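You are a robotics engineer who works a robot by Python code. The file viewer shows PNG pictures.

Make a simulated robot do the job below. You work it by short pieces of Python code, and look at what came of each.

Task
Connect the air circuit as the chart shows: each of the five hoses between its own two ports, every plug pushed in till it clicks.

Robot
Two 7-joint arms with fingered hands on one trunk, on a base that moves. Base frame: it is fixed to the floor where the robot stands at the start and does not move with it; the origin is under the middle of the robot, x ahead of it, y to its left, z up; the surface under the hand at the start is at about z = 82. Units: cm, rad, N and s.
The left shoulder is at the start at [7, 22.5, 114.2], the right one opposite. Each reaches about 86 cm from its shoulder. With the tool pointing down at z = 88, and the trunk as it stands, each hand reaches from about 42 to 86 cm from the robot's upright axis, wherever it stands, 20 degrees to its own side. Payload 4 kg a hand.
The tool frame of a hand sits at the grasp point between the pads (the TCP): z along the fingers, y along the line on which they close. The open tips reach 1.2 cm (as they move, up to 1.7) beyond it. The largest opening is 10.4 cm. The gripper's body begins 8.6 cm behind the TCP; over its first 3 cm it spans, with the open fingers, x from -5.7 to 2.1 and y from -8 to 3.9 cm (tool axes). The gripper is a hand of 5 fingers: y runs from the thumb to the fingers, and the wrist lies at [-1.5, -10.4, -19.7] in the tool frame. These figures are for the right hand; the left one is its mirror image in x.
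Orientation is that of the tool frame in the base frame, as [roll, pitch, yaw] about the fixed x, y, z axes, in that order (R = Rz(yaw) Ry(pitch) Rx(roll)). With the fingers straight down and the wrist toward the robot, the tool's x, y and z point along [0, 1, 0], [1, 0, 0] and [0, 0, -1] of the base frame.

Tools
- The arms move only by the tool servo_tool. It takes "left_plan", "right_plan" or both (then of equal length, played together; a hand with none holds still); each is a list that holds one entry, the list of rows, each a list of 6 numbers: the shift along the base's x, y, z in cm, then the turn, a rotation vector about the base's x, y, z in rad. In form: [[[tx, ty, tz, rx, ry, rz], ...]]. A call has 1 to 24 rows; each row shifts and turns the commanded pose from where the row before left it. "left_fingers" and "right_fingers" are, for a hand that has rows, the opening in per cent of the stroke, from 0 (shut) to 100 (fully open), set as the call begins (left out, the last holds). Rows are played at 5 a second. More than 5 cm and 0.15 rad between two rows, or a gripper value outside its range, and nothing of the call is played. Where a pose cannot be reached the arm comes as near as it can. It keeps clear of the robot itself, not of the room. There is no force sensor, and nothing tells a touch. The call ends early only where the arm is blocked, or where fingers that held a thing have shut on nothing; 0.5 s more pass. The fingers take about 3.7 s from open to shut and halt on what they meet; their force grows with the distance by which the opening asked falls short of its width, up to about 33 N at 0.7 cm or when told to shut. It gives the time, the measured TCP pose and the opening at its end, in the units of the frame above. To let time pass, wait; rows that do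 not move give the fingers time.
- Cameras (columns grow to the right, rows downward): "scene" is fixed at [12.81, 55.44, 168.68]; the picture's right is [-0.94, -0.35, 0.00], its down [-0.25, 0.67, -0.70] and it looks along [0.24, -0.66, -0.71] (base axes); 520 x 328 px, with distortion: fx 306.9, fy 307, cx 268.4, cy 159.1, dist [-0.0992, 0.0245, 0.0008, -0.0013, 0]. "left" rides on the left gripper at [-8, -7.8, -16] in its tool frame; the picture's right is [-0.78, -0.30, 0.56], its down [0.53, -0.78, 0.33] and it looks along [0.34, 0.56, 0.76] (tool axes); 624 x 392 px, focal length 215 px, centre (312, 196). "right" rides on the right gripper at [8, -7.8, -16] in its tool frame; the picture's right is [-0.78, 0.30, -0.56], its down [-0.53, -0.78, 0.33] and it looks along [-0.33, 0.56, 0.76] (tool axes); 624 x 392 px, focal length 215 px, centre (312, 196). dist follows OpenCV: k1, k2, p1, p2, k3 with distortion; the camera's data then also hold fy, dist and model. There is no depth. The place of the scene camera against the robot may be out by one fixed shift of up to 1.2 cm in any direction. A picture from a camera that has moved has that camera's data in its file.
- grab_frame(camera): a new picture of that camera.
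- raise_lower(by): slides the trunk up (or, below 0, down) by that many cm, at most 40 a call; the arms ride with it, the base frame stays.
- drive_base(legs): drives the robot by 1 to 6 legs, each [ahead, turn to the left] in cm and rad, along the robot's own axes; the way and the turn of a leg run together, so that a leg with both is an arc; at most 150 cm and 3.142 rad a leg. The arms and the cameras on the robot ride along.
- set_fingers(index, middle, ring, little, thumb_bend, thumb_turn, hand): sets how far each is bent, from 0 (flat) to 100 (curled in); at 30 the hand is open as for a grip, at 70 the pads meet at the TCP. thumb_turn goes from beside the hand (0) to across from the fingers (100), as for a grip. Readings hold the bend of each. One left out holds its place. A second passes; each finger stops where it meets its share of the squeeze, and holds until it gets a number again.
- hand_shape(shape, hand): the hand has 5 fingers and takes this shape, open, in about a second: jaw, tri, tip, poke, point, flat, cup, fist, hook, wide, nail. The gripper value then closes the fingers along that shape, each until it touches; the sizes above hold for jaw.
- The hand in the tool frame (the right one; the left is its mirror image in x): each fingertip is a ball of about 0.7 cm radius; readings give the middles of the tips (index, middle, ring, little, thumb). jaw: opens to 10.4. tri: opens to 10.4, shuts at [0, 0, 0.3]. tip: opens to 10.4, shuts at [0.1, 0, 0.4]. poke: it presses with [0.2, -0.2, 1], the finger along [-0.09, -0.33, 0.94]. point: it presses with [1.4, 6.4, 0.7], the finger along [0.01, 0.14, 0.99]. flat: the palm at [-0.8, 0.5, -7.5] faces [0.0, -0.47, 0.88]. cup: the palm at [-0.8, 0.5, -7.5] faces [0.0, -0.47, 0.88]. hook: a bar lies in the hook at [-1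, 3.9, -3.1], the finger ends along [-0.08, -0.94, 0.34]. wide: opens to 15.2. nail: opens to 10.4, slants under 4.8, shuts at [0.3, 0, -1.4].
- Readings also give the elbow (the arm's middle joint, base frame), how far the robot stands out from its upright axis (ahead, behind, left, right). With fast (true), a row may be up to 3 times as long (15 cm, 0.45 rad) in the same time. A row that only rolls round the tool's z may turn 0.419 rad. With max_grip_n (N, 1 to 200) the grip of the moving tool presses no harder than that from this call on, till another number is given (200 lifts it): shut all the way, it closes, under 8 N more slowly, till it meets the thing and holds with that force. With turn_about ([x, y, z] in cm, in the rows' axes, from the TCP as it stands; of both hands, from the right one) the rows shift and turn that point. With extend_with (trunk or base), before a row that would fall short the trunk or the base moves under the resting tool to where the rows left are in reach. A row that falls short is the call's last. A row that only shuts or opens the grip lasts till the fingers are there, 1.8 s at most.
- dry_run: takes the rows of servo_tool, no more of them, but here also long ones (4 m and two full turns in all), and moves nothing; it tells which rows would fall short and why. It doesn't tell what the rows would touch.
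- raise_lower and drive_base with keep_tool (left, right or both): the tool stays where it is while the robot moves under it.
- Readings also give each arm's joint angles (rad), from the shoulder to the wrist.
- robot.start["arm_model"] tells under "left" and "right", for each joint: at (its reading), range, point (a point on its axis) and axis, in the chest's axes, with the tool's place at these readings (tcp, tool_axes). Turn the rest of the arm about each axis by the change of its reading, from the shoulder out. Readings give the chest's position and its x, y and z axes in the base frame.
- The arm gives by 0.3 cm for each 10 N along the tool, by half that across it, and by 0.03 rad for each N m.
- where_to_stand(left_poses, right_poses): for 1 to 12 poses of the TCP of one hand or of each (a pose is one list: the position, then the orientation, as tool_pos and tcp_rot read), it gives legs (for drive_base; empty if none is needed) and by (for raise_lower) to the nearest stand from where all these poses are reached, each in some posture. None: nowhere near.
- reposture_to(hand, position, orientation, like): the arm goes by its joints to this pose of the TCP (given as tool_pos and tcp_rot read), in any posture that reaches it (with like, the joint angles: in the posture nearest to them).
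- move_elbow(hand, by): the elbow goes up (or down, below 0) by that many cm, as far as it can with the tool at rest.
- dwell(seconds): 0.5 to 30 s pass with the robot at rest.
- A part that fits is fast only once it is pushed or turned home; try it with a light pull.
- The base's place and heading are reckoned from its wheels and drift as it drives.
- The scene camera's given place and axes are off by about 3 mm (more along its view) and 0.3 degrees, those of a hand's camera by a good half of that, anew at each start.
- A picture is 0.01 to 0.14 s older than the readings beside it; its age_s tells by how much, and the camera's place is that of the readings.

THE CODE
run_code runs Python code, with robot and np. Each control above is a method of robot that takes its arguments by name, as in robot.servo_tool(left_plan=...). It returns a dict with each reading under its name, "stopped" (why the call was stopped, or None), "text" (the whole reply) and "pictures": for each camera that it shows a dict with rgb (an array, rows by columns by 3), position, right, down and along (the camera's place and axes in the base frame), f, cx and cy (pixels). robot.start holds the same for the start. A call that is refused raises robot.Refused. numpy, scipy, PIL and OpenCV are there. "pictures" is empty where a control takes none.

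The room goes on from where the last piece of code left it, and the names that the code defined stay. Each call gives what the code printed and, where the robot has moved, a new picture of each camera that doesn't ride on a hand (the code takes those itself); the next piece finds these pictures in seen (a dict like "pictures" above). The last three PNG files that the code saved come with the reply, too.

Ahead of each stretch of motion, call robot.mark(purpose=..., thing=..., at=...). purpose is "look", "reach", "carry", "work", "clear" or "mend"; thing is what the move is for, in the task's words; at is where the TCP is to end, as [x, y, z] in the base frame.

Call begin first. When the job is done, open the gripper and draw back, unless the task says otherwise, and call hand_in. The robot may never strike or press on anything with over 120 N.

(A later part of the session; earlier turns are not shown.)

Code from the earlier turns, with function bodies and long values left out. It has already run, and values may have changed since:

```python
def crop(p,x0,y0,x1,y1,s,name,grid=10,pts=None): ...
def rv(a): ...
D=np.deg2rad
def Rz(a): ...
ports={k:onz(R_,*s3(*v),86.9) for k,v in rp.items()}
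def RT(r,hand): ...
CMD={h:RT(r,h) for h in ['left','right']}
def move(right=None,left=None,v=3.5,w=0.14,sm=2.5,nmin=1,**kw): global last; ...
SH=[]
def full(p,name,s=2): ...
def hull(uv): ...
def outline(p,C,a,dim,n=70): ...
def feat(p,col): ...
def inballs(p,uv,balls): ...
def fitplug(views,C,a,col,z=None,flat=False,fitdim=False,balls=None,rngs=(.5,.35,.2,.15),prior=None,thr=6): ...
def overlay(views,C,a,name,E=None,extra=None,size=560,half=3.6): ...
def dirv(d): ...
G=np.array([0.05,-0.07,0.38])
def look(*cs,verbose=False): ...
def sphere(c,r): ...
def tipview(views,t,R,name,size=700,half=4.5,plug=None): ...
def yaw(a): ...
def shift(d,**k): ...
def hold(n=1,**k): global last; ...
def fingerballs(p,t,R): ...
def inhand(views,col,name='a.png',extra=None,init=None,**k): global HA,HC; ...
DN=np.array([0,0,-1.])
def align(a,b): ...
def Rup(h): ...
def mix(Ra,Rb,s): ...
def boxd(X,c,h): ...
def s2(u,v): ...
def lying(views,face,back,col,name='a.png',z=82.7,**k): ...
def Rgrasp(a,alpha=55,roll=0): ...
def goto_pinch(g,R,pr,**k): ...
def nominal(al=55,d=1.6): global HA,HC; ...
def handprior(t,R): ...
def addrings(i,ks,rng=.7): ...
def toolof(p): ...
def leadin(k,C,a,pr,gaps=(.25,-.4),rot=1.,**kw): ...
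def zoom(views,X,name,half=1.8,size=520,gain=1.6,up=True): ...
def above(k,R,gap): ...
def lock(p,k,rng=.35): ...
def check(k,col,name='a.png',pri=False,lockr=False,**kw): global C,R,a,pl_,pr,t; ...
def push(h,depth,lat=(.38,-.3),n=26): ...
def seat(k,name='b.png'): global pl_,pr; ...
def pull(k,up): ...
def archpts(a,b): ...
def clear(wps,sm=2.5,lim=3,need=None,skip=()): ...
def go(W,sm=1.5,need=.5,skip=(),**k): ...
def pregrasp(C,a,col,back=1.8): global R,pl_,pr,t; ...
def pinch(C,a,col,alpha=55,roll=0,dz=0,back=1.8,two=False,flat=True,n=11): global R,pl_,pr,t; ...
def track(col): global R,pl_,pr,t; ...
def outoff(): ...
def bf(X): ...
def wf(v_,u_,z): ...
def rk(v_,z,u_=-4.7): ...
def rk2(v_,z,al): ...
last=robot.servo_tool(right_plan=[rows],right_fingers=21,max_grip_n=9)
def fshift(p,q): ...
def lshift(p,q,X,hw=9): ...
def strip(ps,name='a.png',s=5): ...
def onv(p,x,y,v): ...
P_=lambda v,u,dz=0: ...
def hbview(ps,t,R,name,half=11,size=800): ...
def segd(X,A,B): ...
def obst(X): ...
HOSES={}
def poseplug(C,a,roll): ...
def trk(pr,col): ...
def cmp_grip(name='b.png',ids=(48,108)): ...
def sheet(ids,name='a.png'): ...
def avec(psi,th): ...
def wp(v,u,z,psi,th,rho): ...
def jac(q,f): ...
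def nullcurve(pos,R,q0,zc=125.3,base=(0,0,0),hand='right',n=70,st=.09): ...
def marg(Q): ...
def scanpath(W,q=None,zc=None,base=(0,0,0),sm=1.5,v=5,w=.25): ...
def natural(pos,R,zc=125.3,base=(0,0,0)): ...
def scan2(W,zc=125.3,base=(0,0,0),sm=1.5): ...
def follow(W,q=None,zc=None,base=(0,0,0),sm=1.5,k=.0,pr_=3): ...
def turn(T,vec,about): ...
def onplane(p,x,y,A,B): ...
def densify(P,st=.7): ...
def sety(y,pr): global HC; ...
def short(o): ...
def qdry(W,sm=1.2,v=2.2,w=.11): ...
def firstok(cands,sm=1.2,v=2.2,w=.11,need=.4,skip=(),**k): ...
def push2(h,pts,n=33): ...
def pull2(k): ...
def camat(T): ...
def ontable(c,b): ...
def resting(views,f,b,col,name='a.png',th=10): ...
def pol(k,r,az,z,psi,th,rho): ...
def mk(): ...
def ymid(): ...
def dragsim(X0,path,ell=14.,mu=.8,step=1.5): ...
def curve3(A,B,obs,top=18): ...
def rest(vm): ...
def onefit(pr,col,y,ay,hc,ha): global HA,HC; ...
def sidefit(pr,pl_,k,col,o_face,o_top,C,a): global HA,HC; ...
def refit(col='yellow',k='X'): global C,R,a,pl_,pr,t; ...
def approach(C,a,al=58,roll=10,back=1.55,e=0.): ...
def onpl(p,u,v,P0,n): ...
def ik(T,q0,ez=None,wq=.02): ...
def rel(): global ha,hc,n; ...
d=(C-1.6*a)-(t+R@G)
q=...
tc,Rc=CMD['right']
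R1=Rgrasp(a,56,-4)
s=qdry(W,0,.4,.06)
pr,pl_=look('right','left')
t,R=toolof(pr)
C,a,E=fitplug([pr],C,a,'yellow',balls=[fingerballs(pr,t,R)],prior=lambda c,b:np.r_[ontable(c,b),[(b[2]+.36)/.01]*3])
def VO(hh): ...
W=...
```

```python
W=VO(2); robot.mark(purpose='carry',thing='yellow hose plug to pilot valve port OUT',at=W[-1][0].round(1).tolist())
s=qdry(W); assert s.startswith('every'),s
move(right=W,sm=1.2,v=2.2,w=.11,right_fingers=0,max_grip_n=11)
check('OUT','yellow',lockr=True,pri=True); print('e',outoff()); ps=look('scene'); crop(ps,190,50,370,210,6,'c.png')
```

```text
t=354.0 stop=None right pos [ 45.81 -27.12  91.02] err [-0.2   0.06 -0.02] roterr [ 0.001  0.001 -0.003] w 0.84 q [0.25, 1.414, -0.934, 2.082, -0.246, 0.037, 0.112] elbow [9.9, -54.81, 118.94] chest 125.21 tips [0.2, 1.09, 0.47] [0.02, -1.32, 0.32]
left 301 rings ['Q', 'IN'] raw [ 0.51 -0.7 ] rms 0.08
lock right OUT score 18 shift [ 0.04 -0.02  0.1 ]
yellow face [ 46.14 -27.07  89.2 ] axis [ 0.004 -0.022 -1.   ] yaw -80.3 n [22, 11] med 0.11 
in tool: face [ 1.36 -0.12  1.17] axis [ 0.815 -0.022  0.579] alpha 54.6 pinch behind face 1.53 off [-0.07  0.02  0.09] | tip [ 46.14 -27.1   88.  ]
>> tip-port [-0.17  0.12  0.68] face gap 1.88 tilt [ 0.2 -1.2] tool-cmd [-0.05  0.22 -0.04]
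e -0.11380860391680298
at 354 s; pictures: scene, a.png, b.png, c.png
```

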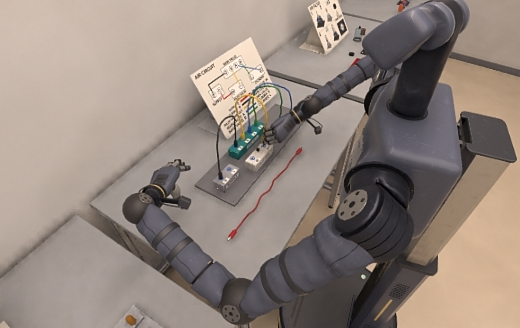

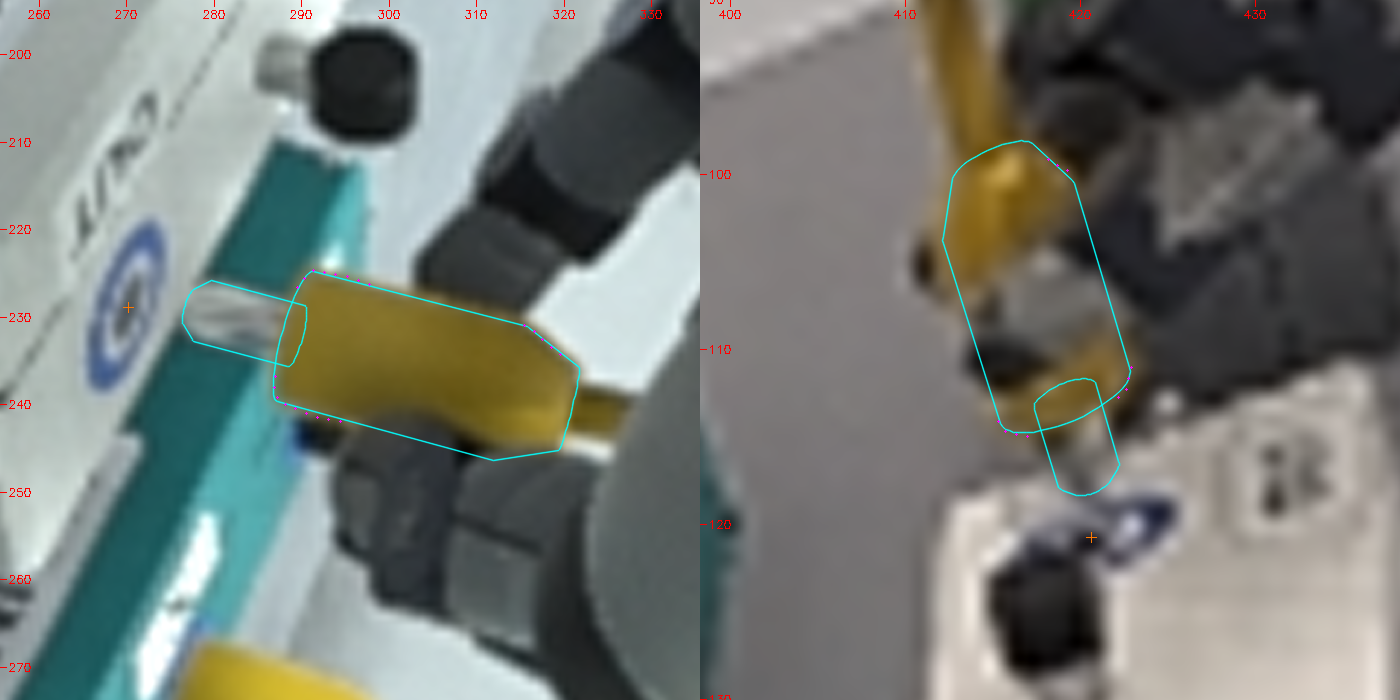

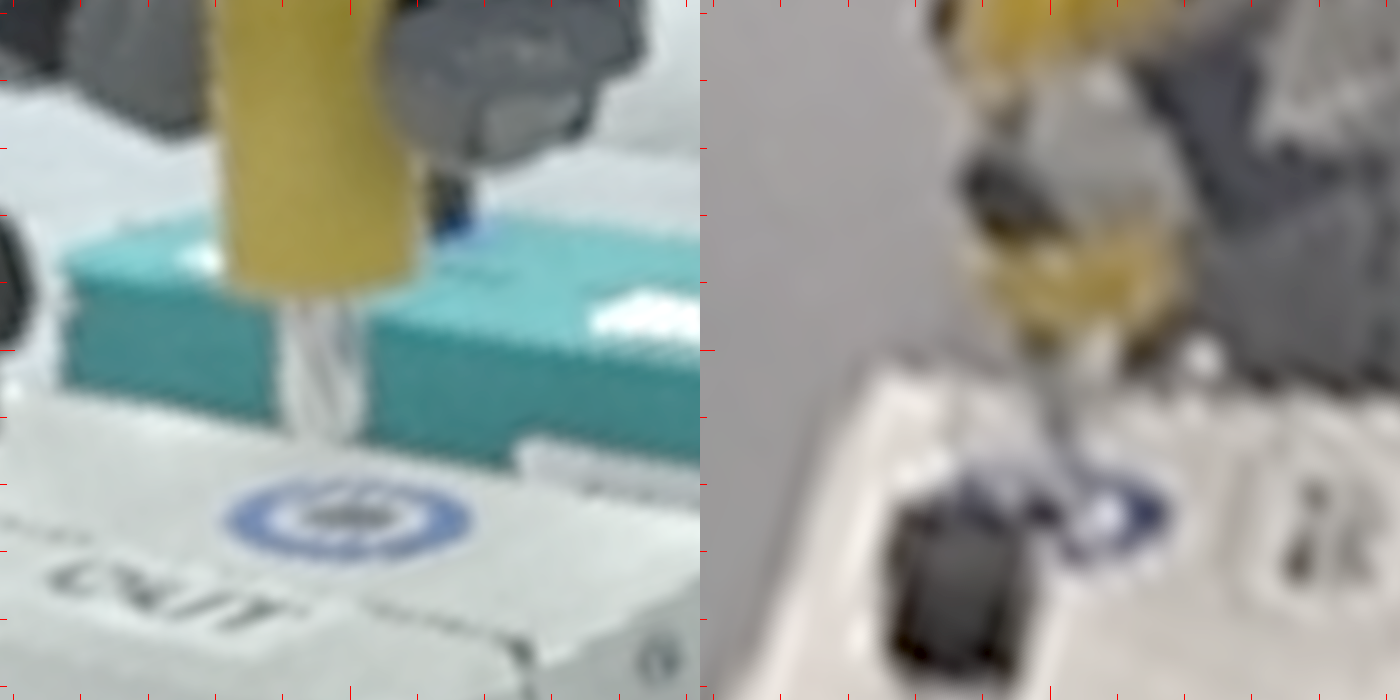

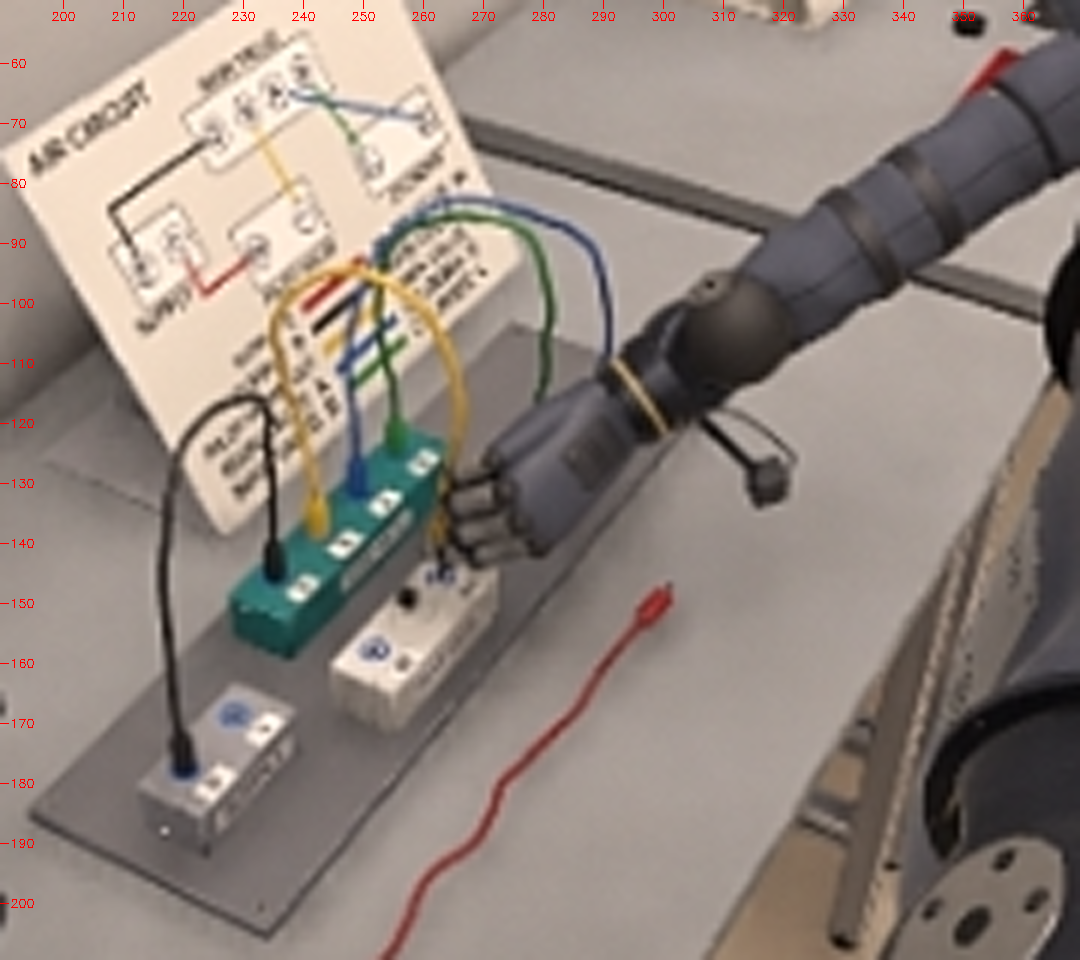

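```python
robot.mark(purpose='work',thing='yellow plug into port OUT',at=(CMD['right'][0]-[0,0,1.9]).round(1).tolist())
leadin('OUT',C+[-.02,.025,0],a,pr,gaps=(.25,-.6),rot=0.)
check('OUT','yellow',lockr=True,pri=True); print('e',outoff())
```

```text
t=355.8 stop=None right pos [ 46.12 -27.33  89.94] err [-0.07 -0.01  0.18] roterr [ 0.001  0.001 -0.003] w 0.83 q [0.223, 1.384, -0.915, 2.049, -0.251, 0.052, 0.094] elbow [9.97, -55.01, 118.35] chest 125.22 tips [0.2, 1.09, 0.47] [0.02, -1.32, 0.32]
left 304 rings ['Q', 'IN'] raw [ 0.62 -0.82] rms 0.15
lock right OUT score 11 shift [ 0.06 -0.14 -0.03]
yellow face [ 46.36 -27.17  88.2 ] axis [-0.015 -0.015 -1.   ] yaw -134.5 n [22, 14] med 0.16 
in tool: face [ 1.34 -0.04  1.22] axis [ 0.827 -0.015  0.562] alpha 55.8 pinch behind face 1.54 off [-0.02 -0.05  0.02] | tip [ 46.35 -27.19  87.  ]
>> tip-port [ 0.04  0.02 -0.32] face gap 0.87 tilt [-0.8 -0.9] tool-cmd [-0.06  0.19  0.24]
e -0.026276112023492195
at 356 s; pictures: scene, a.png, b.png
```

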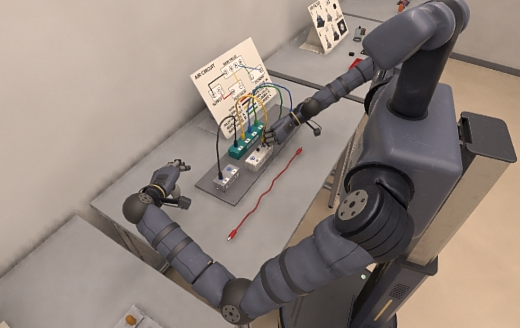

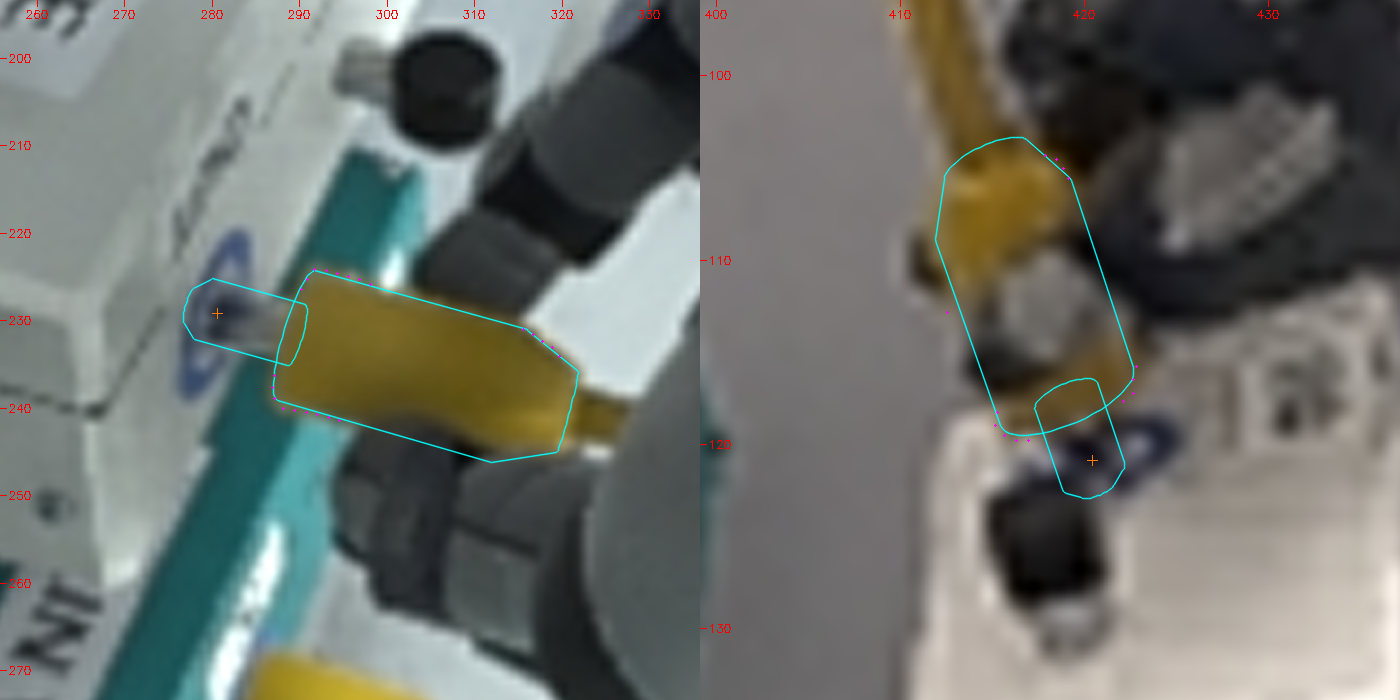

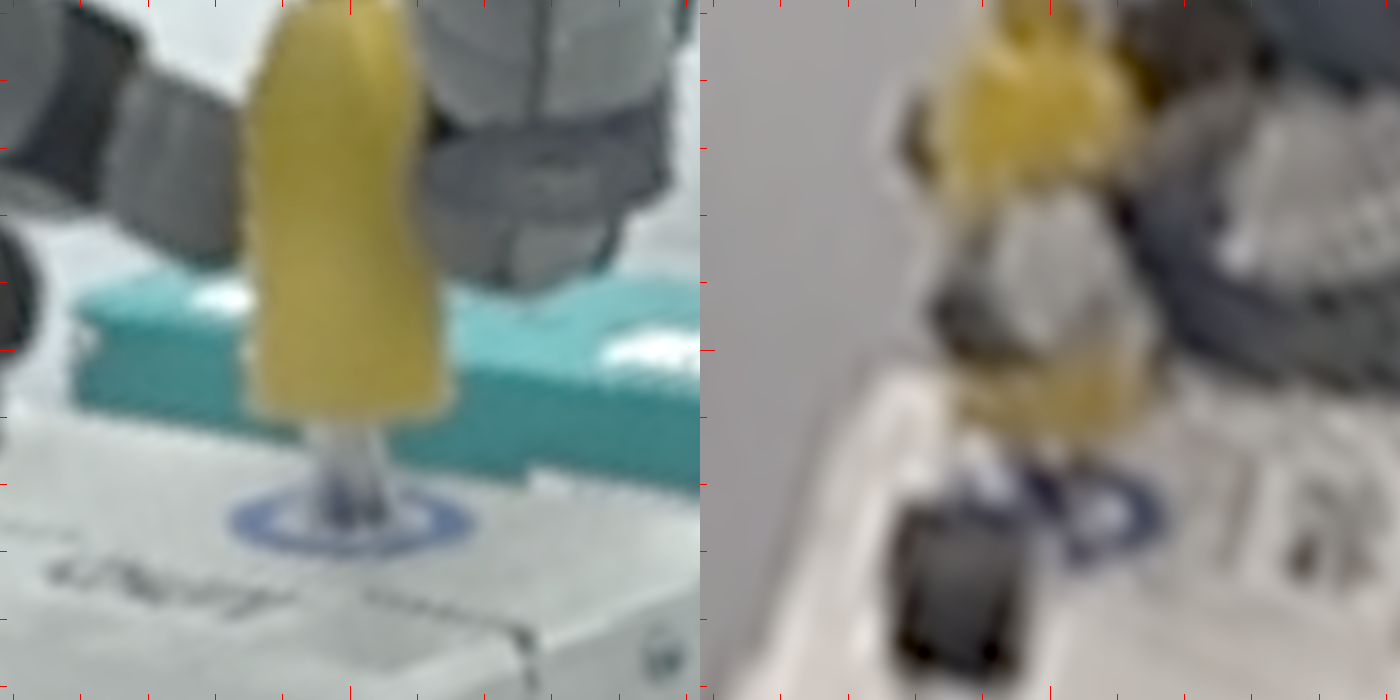

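```python
h=yaw(CMD['right'][1][:,2]); print(h)
push2(h,[(0,-.18,-.45)],n=15)
push2(h,[(.05,-.62,-1.4)],n=32); seat('OUT')
```

```text
2.000000000000007
t=356.6 stop=None right pos [ 46.14 -27.1   89.66] err [-0.06  0.4   0.35] roterr [ 0.008  0.    -0.001] w 0.74 q [0.183, 1.372, -0.876, 2.035, -0.244, 0.068, 0.079] elbow [9.76, -54.65, 117.58] chest 125.3 tips [0.85, 1.23, 0.46] [0.02, -1.16, 0.32]
t=358.1 stop=None right pos [ 45.91 -27.6   88.83] err [-0.36  0.52  0.92] roterr [ 0.011 -0.006  0.005] w 0.75 q [0.124, 1.351, -0.822, 2.002, -0.239, 0.101, 0.047] elbow [9.61, -54.54, 116.98] chest 125.15 tips [-0.04, 1.52, 0.52] [-0.71, -0.66, 0.1]
left 306 rings ['Q', 'IN'] raw [-0.13 -0.39] rms 0.04
tool-cmd [-0.3   0.63  0.93] pinch-port [-0.05 -0.33  1.26]
at 358 s; pictures: scene, b.png
```

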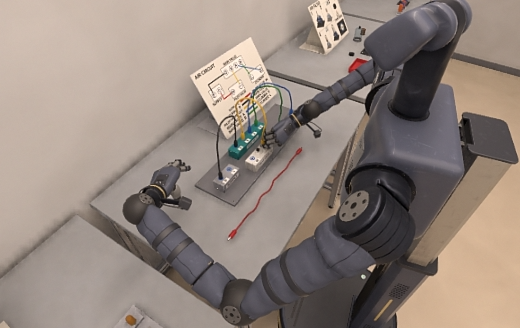

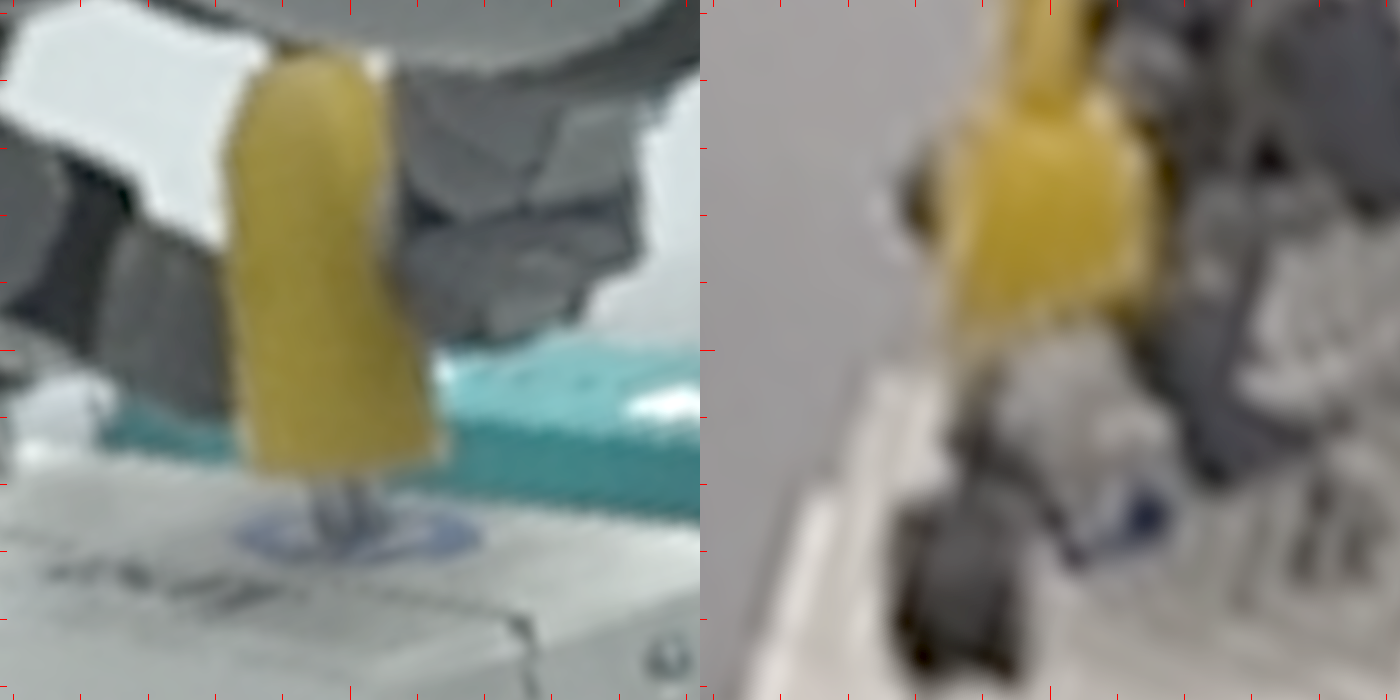

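```python
push2(h,[(.03,-.35,-.05),(.06,-.55,-.55)],n=33); seat('OUT')
```

```text
t=359.0 stop=None right pos [ 46.12 -28.07  88.53] err [-0.23  0.6   1.17] roterr [ 0.019 -0.01   0.009] w 0.85 q [0.08, 1.342, -0.777, 1.977, -0.225, 0.131, 0.026] elbow [9.08, -54.45, 116.72] chest 125.14 tips [0.0, 2.06, 0.51] [-0.94, -0.22, -0.15]
left 308 rings ['Q', 'IN'] raw [-0.12 -0.42] rms 0.04
tool-cmd [-0.49  0.75  1.21] pinch-port [-0.15 -0.75  0.98]
at 359 s; pictures: scene, b.png
```

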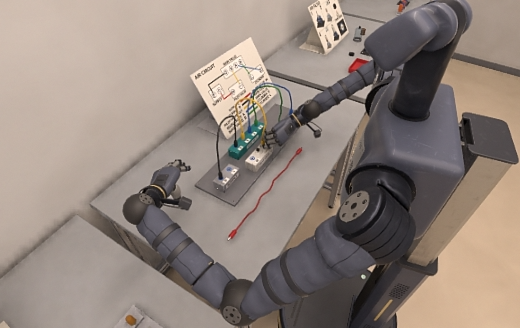

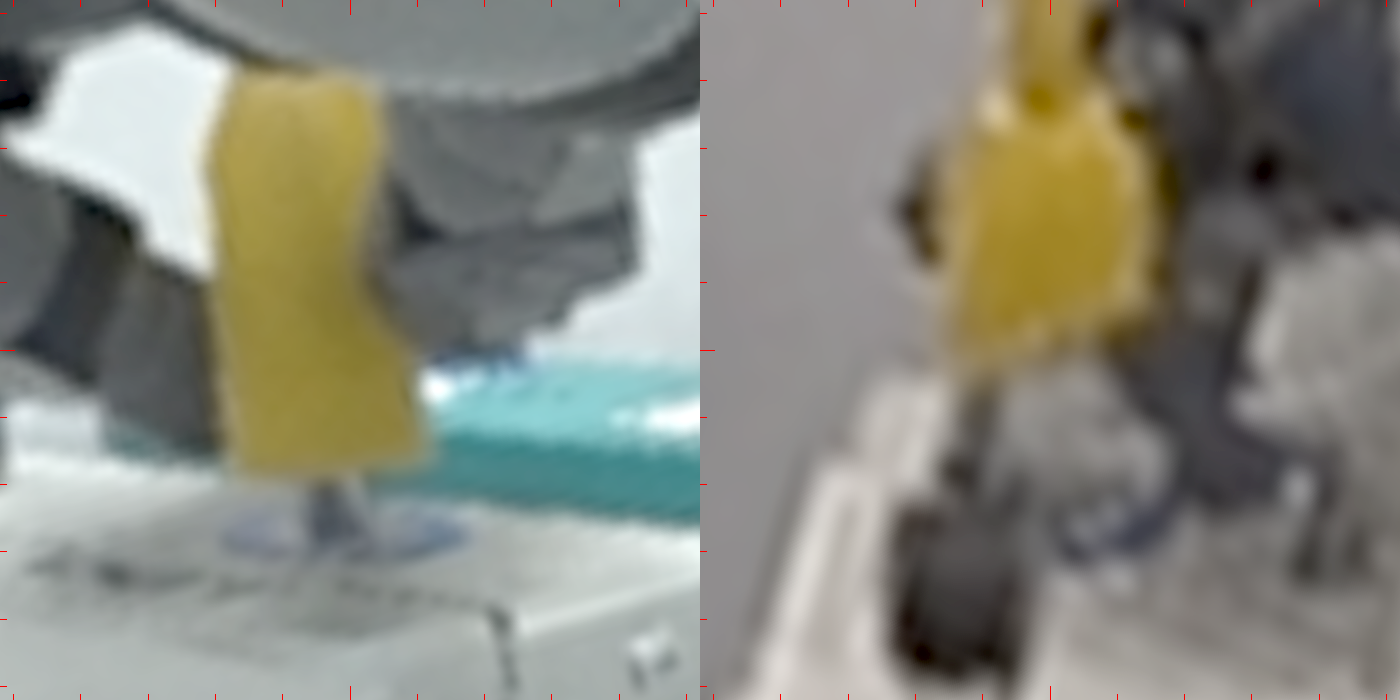

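```python
robot.mark(purpose='mend',thing='yellow plug stuck at the catch of OUT',at=(ports['OUT']+[0,0,2.6]).round(1).tolist())
push2(h,[(-.1,1.1,1.2)],n=20)
hold(1,right_fingers=18,max_grip_n=8)
tc,Rc=CMD['right']; R1=rv(dirv(h)*D(9))@Rc; g=ports['OUT']+[0,0,.52+1.8]-.12*dirv(h)-np.array([-.06,.2,0])
move(right=[(g-R1@G,R1)],v=.5,w=.07,sm=0)
pr,pl_=look('right','left'); pr=lock(pr,'OUT'); t,R=toolof(pr)
C,a,E=fitplug([pr,pl_],ports['OUT']+[0,0,.52],DN,'yellow',balls=[fingerballs(p,t,R) for p in (pr,pl_)]); rel(); print(C-ports['OUT'])
zoom([pr,pl_],ports['OUT']+[0,0,1.6],'b.png',2.8,700)
```

```text
t=360.6 stop=None right pos [ 46.16 -27.48  88.68] err [-0.05  0.09  0.12] roterr [ 0.006  0.003 -0.004] w 0.63 q [0.166, 1.354, -0.867, 2.012, -0.25, 0.075, 0.066] elbow [9.72, -54.64, 117.03] chest 125.17 tips [-0.06, 1.51, 0.43] [-0.76, -0.7, 0.11]
t=361.9 stop=None right pos [ 46.36 -27.48  88.79] err [0.15 0.09 0.23] roterr [ 0.001  0.004 -0.003] w 2.19 q [0.183, 1.356, -0.885, 2.012, -0.253, 0.07, 0.072] elbow [9.86, -54.02, 116.97] chest 125.18 tips [0.03, 1.69, 0.45] [-0.09, -1.72, 0.16]
t=363.1 stop=None right pos [ 45.88 -27.54  89.9 ] err [-0.08 -0.14 -0.01] roterr [ 0.002  0.001 -0.002] w 2.11 q [-0.134, 1.304, -0.522, 1.977, -0.204, 0.234, 0.077] elbow [7.62, -54.19, 115.2] chest 125.14 tips [0.03, 1.69, 0.45] [0.04, -1.71, 0.13]
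left 310 rings ['Q', 'IN'] raw [-0.55 -0.67] rms 0.02
lock right OUT score 8 shift [0.01 0.   0.05]
yellow face [ 46.18 -27.26  87.86] axis [-0.017  0.016 -1.   ] yaw 135.4 n [39, 22] med 0.25 
behind 1.97 e -0.01 y -0.1 ha [ 0.819 -0.143  0.555] G [ 46.217 -27.323  89.829] goal [ 46.202 -27.284  89.458]
[-0.131 -0.046  0.531]
at 363 s; pictures: scene, b.png
```

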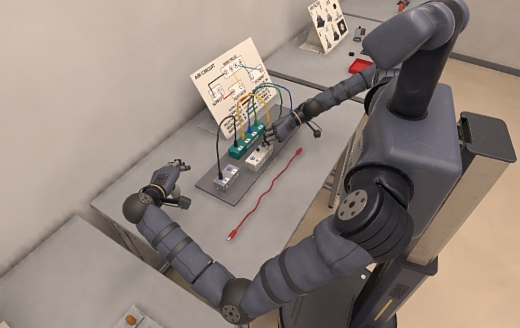

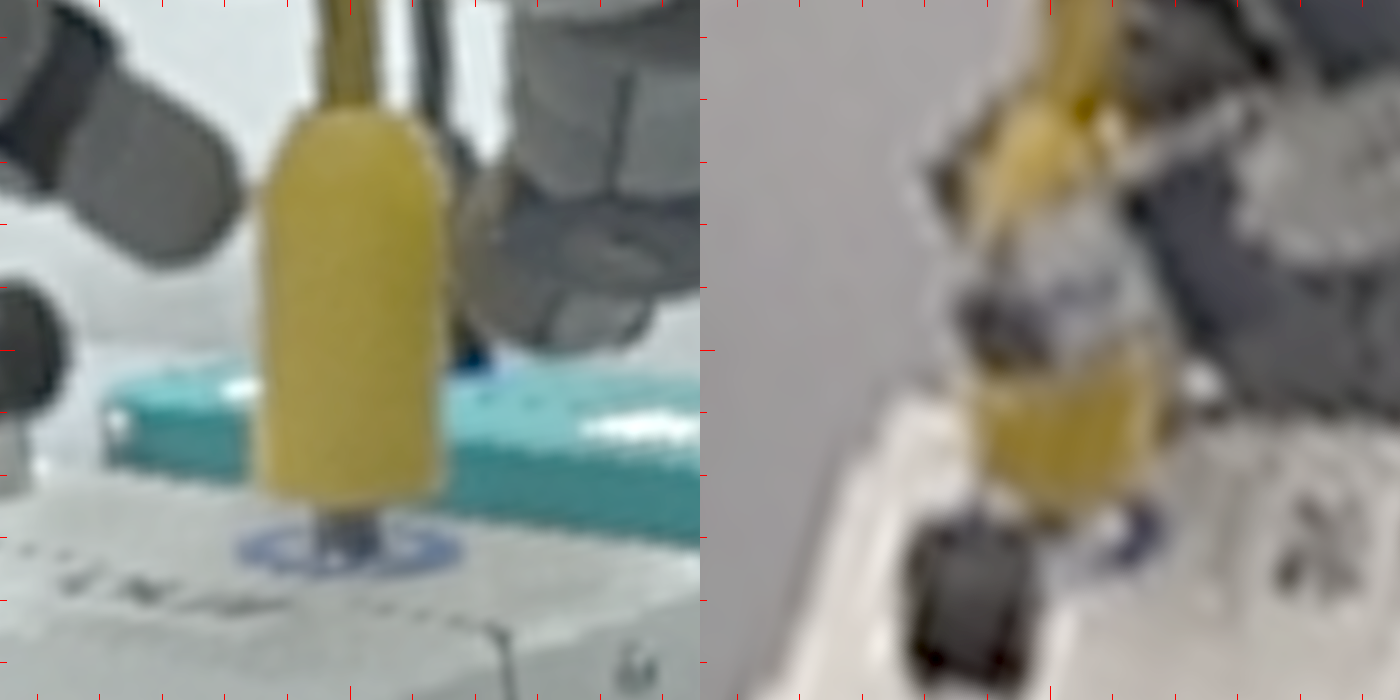

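```python
shift(-.12*dirv(h)+[0,0,-.3],v=.5,sm=0)
hold(1,right_fingers=0,max_grip_n=30)
robot.mark(purpose='work',thing='yellow plug into port OUT',at=(CMD['right'][0]-[0,0,.7]).round(1).tolist())
push2(h,[(.15,-.6,-1.5)],n=33); seat('OUT')
```

```text
t=363.6 stop=None right pos [ 45.95 -27.36  89.79] err [0.11 0.04 0.18] roterr [ 0.003 -0.001 -0.002] w 2.11 q [-0.141, 1.299, -0.518, 1.976, -0.204, 0.234, 0.07] elbow [7.4, -54.19, 115.27] chest 125.14 tips [0.03, 1.69, 0.45] [0.04, -1.71, 0.13]
t=365.0 stop=None right pos [ 45.92 -27.37  89.77] err [0.08 0.03 0.16] roterr [ 0.003 -0.001 -0.002] w 0.86 q [-0.143, 1.299, -0.518, 1.976, -0.204, 0.234, 0.07] elbow [7.4, -54.19, 115.27] chest 125.14 tips [0.2, 1.0, 0.47] [-0.04, -1.25, 0.18]
t=366.8 stop=None right pos [ 45.71 -27.6   88.98] err [-0.3   0.4   0.87] roterr [ 0.009 -0.008  0.005] w 0.67 q [-0.141, 1.272, -0.52, 1.934, -0.211, 0.274, 0.054] elbow [7.17, -53.78, 114.4] chest 125.17 tips [0.0, 1.61, 0.55] [-0.56, -0.61, 0.09]
left 312 rings ['Q', 'IN'] raw [ 0.06 -0.3 ] rms 0.03
tool-cmd [-0.26  0.49  0.88] pinch-port [-0.27 -0.31  1.41]
at 367 s; pictures: scene, b.png
```

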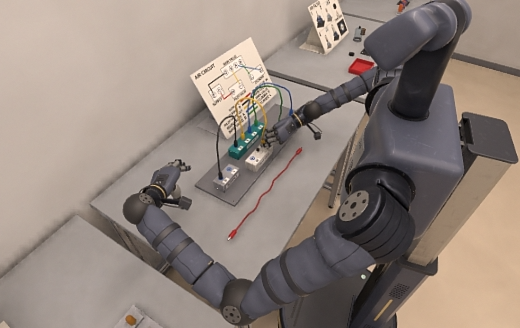

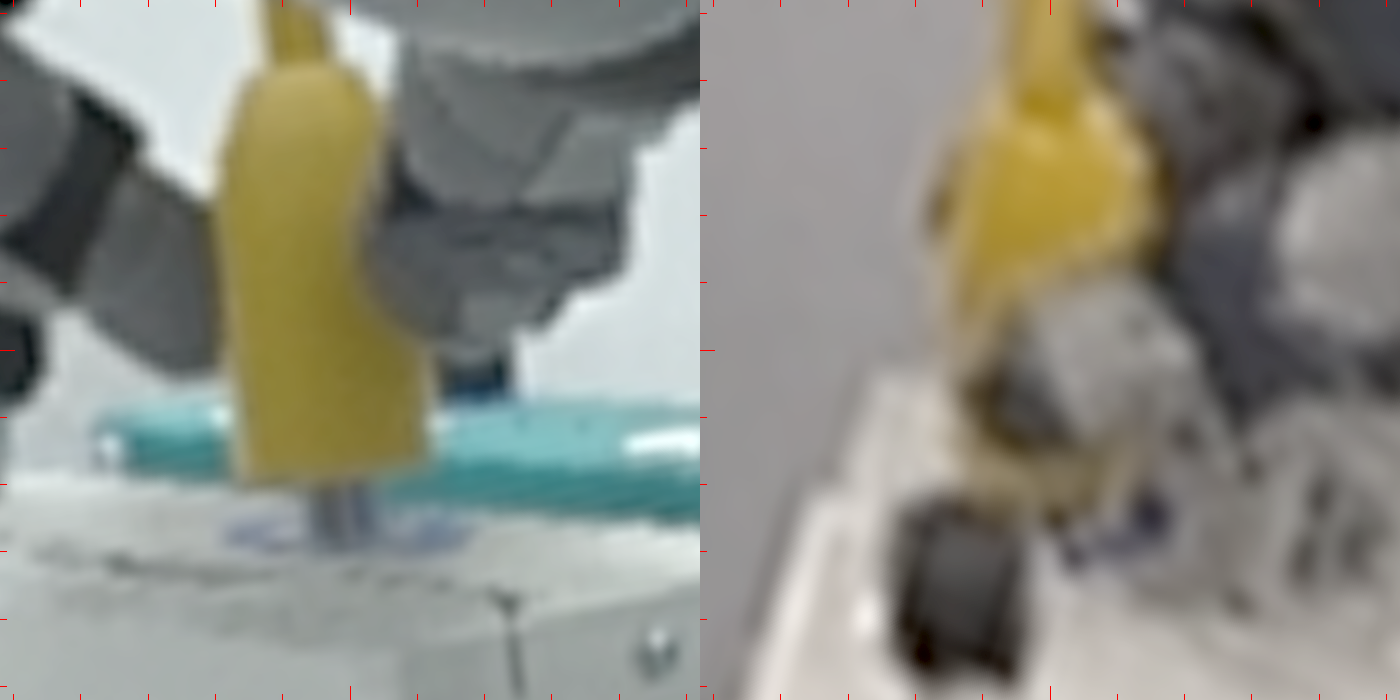

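```python
T=turn(CMD['right'],dirv(h)*D(11),ports['OUT']+[0,0,-.9]); T=(T[0]+Rz(D(h))@np.array([.15,-.45,-.3]),T[1]); clear([T],sm=0)
move(right=[T],v=.36,w=.05,sm=0); seat('OUT')
```

```text
clearance {'pilot': (-0.6, 'tips', 0.43), 'cyl': (2.7, 'thumb', 0.86), 'button': (1.8, 'tips', 0.0), 'green': (2.7, 'cuff', 0.86)}
t=368.6 stop=None right pos [ 45.98 -28.29  88.32] err [-0.21  0.46  0.68] roterr [ 0.003 -0.01   0.005] w 0.83 q [-0.206, 1.18, -0.431, 1.798, -0.117, 0.499, 0.028] elbow [6.29, -52.67, 112.11] chest 125.17 tips [0.01, 2.03, 0.52] [-0.51, -0.01, -0.11]
left 314 rings ['Q', 'IN'] raw [-0.12 -0.81] rms 0.06
tool-cmd [-0.37  0.56  0.76] pinch-port [-0.2  -0.94  0.81]
at 369 s; pictures: scene, b.png
```

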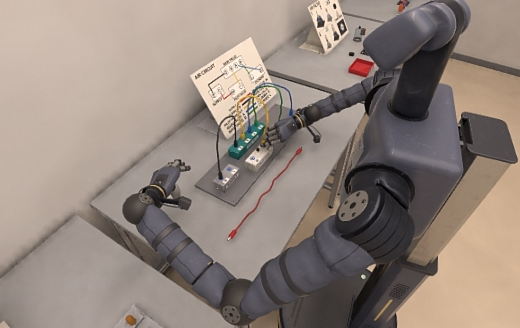

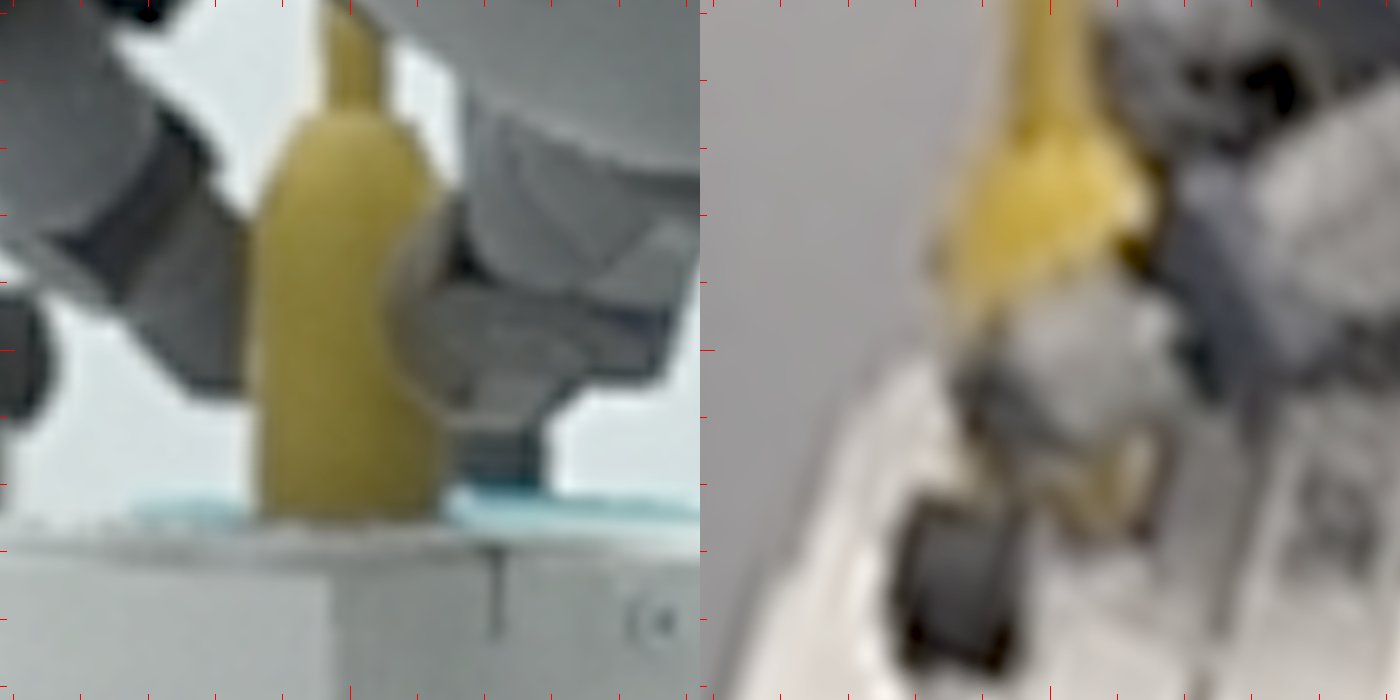

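```python
def pull3(k,l=.75,z=.35):
    t0,Rc=CMD['right']; tr=RT(last,'right')[0]; lf=np.cross([0,0,1.],dirv(h)); p1=tr+l*lf+[0,0,z]
    robot.mark(purpose='work',thing='light pull on the plug in '+k,at=(p1+[0,0,.65]).round(1).tolist())
    move(right=[(p1,Rc),(p1+.05*lf+[0,0,.65],Rc)],v=.5,sm=0,right_fingers=0,max_grip_n=5); seat(k)
pull3('OUT'); ps=look('scene'); crop(ps,170,50,370,260,5,'a.png'); full(pl_,'c.png')
```

```text
t=370.5 stop=None right pos [ 45.85 -27.4   89.32] err [-0.1   0.09  0.  ] roterr [-0.002  0.003 -0.002] w 0.59 q [-0.22, 1.203, -0.419, 1.862, -0.106, 0.436, 0.038] elbow [5.79, -53.03, 112.55] chest 125.17 tips [0.08, 1.06, 0.55] [0.08, -1.51, 0.36]
left 316 rings ['Q', 'IN'] raw [ 0.4  -0.74] rms 0.09
tool-cmd [-0.12  0.04  0.07] pinch-port [-0.2  -0.2   1.79]
at 370 s; pictures: scene, b.png, a.png, c.png
```

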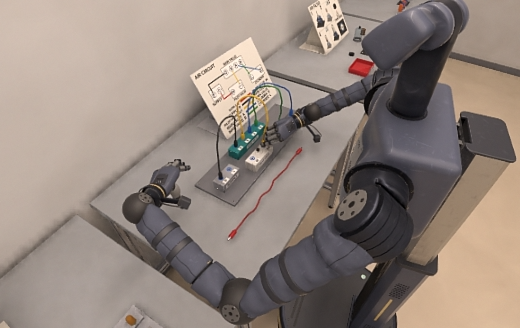

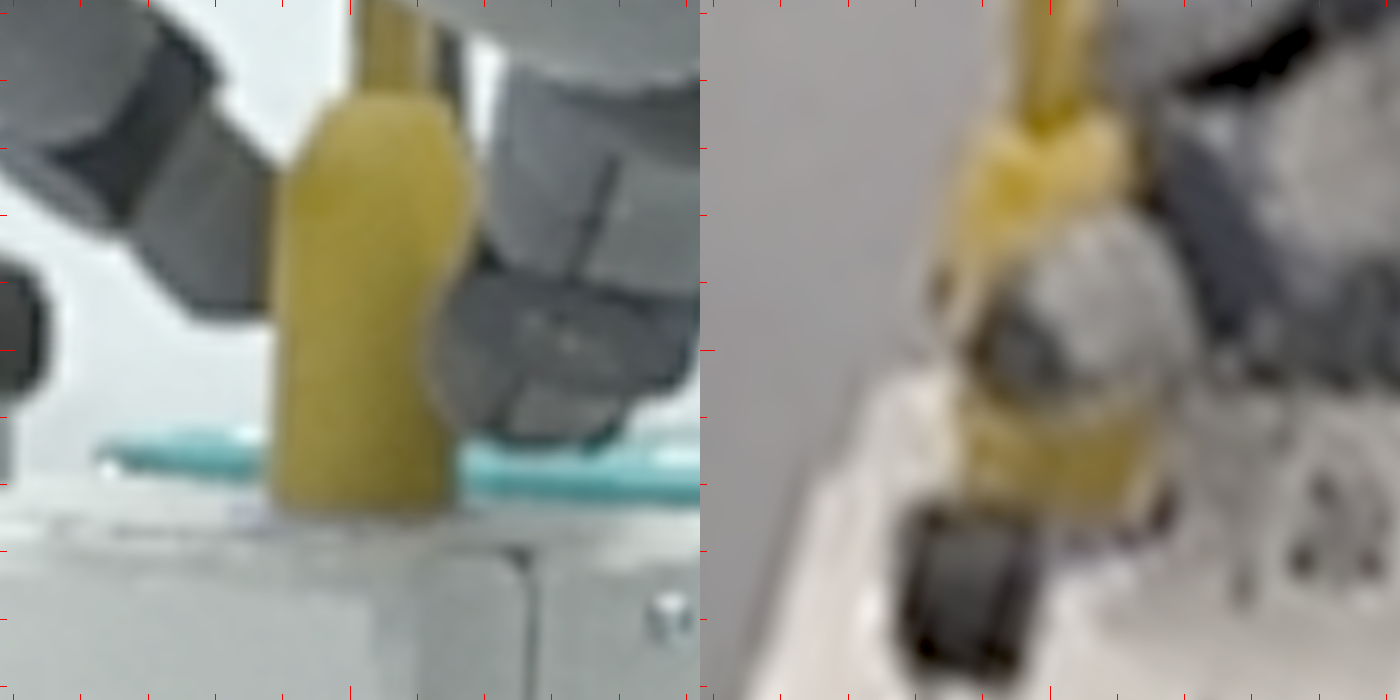

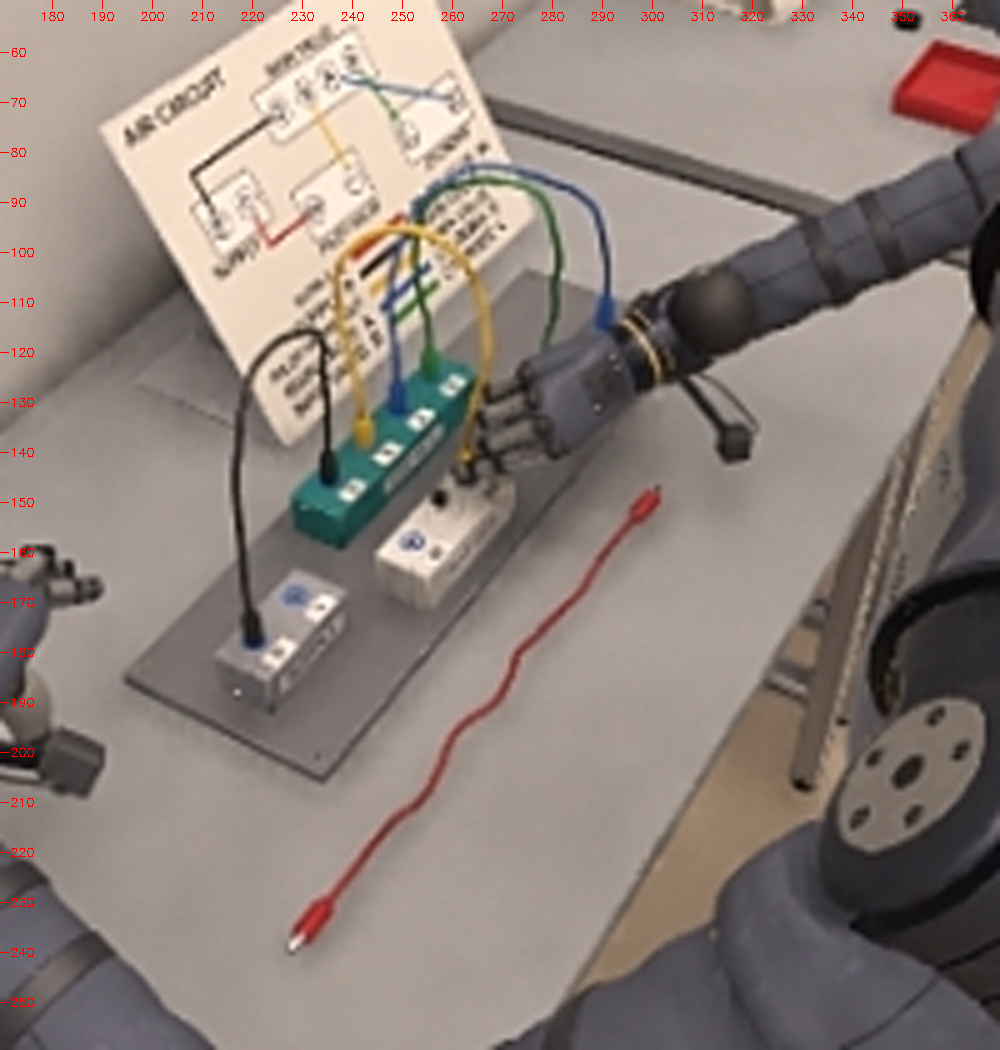

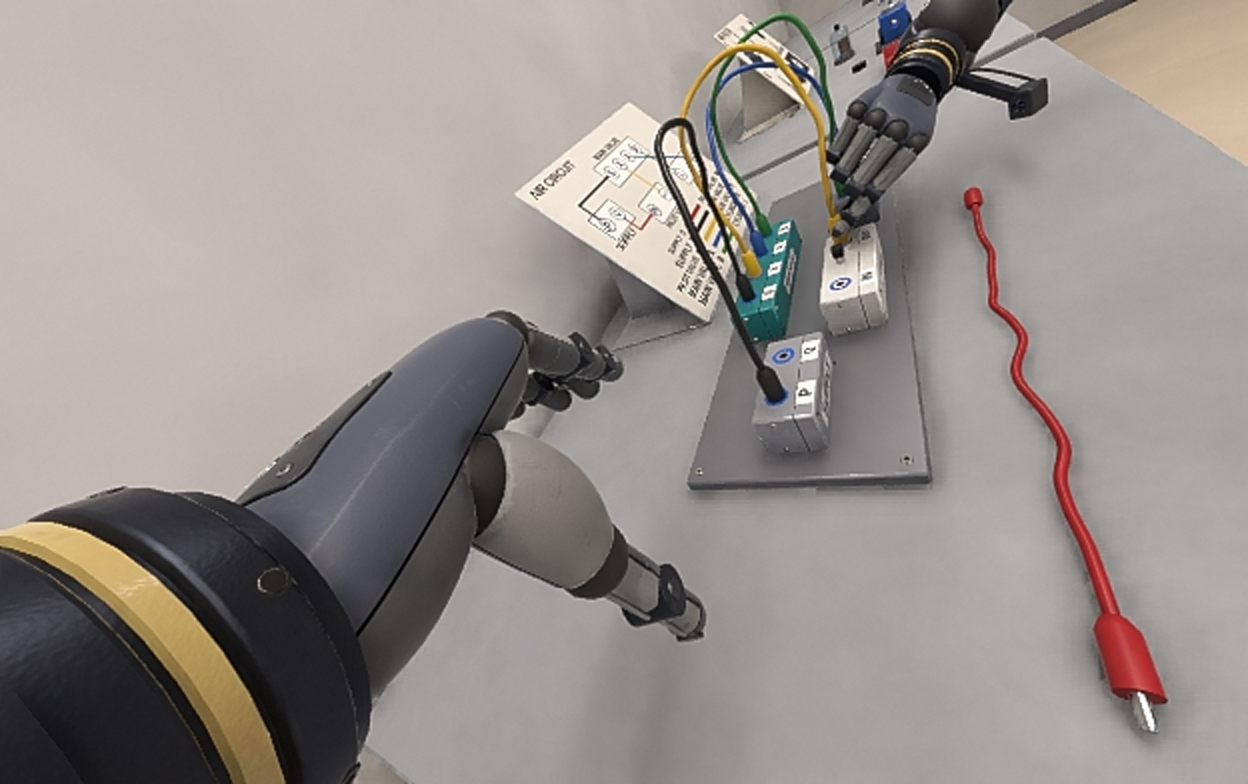

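```python
shift(Rz(D(h))@np.array([0,.15,.5]),v=.5,sm=0,right_fingers=0,max_grip_n=6); seat('OUT')
```

```text
t=371.1 stop=None right pos [ 46.02 -27.38  89.71] err [ 0.07 -0.04 -0.11] roterr [-0.003  0.005 -0.002] w 0.62 q [-0.22, 1.21, -0.417, 1.873, -0.103, 0.428, 0.044] elbow [6.07, -53.32, 112.57] chest 125.17 tips [0.05, 0.97, 0.37] [0.21, -1.65, 0.37]
left 319 rings ['Q', 'IN'] raw [ 0.33 -0.64] rms 0.08
tool-cmd [ 0.11  0.08 -0.22] pinch-port [ 0.03 -0.02  2.  ]
at 371 s; pictures: scene, b.png
```

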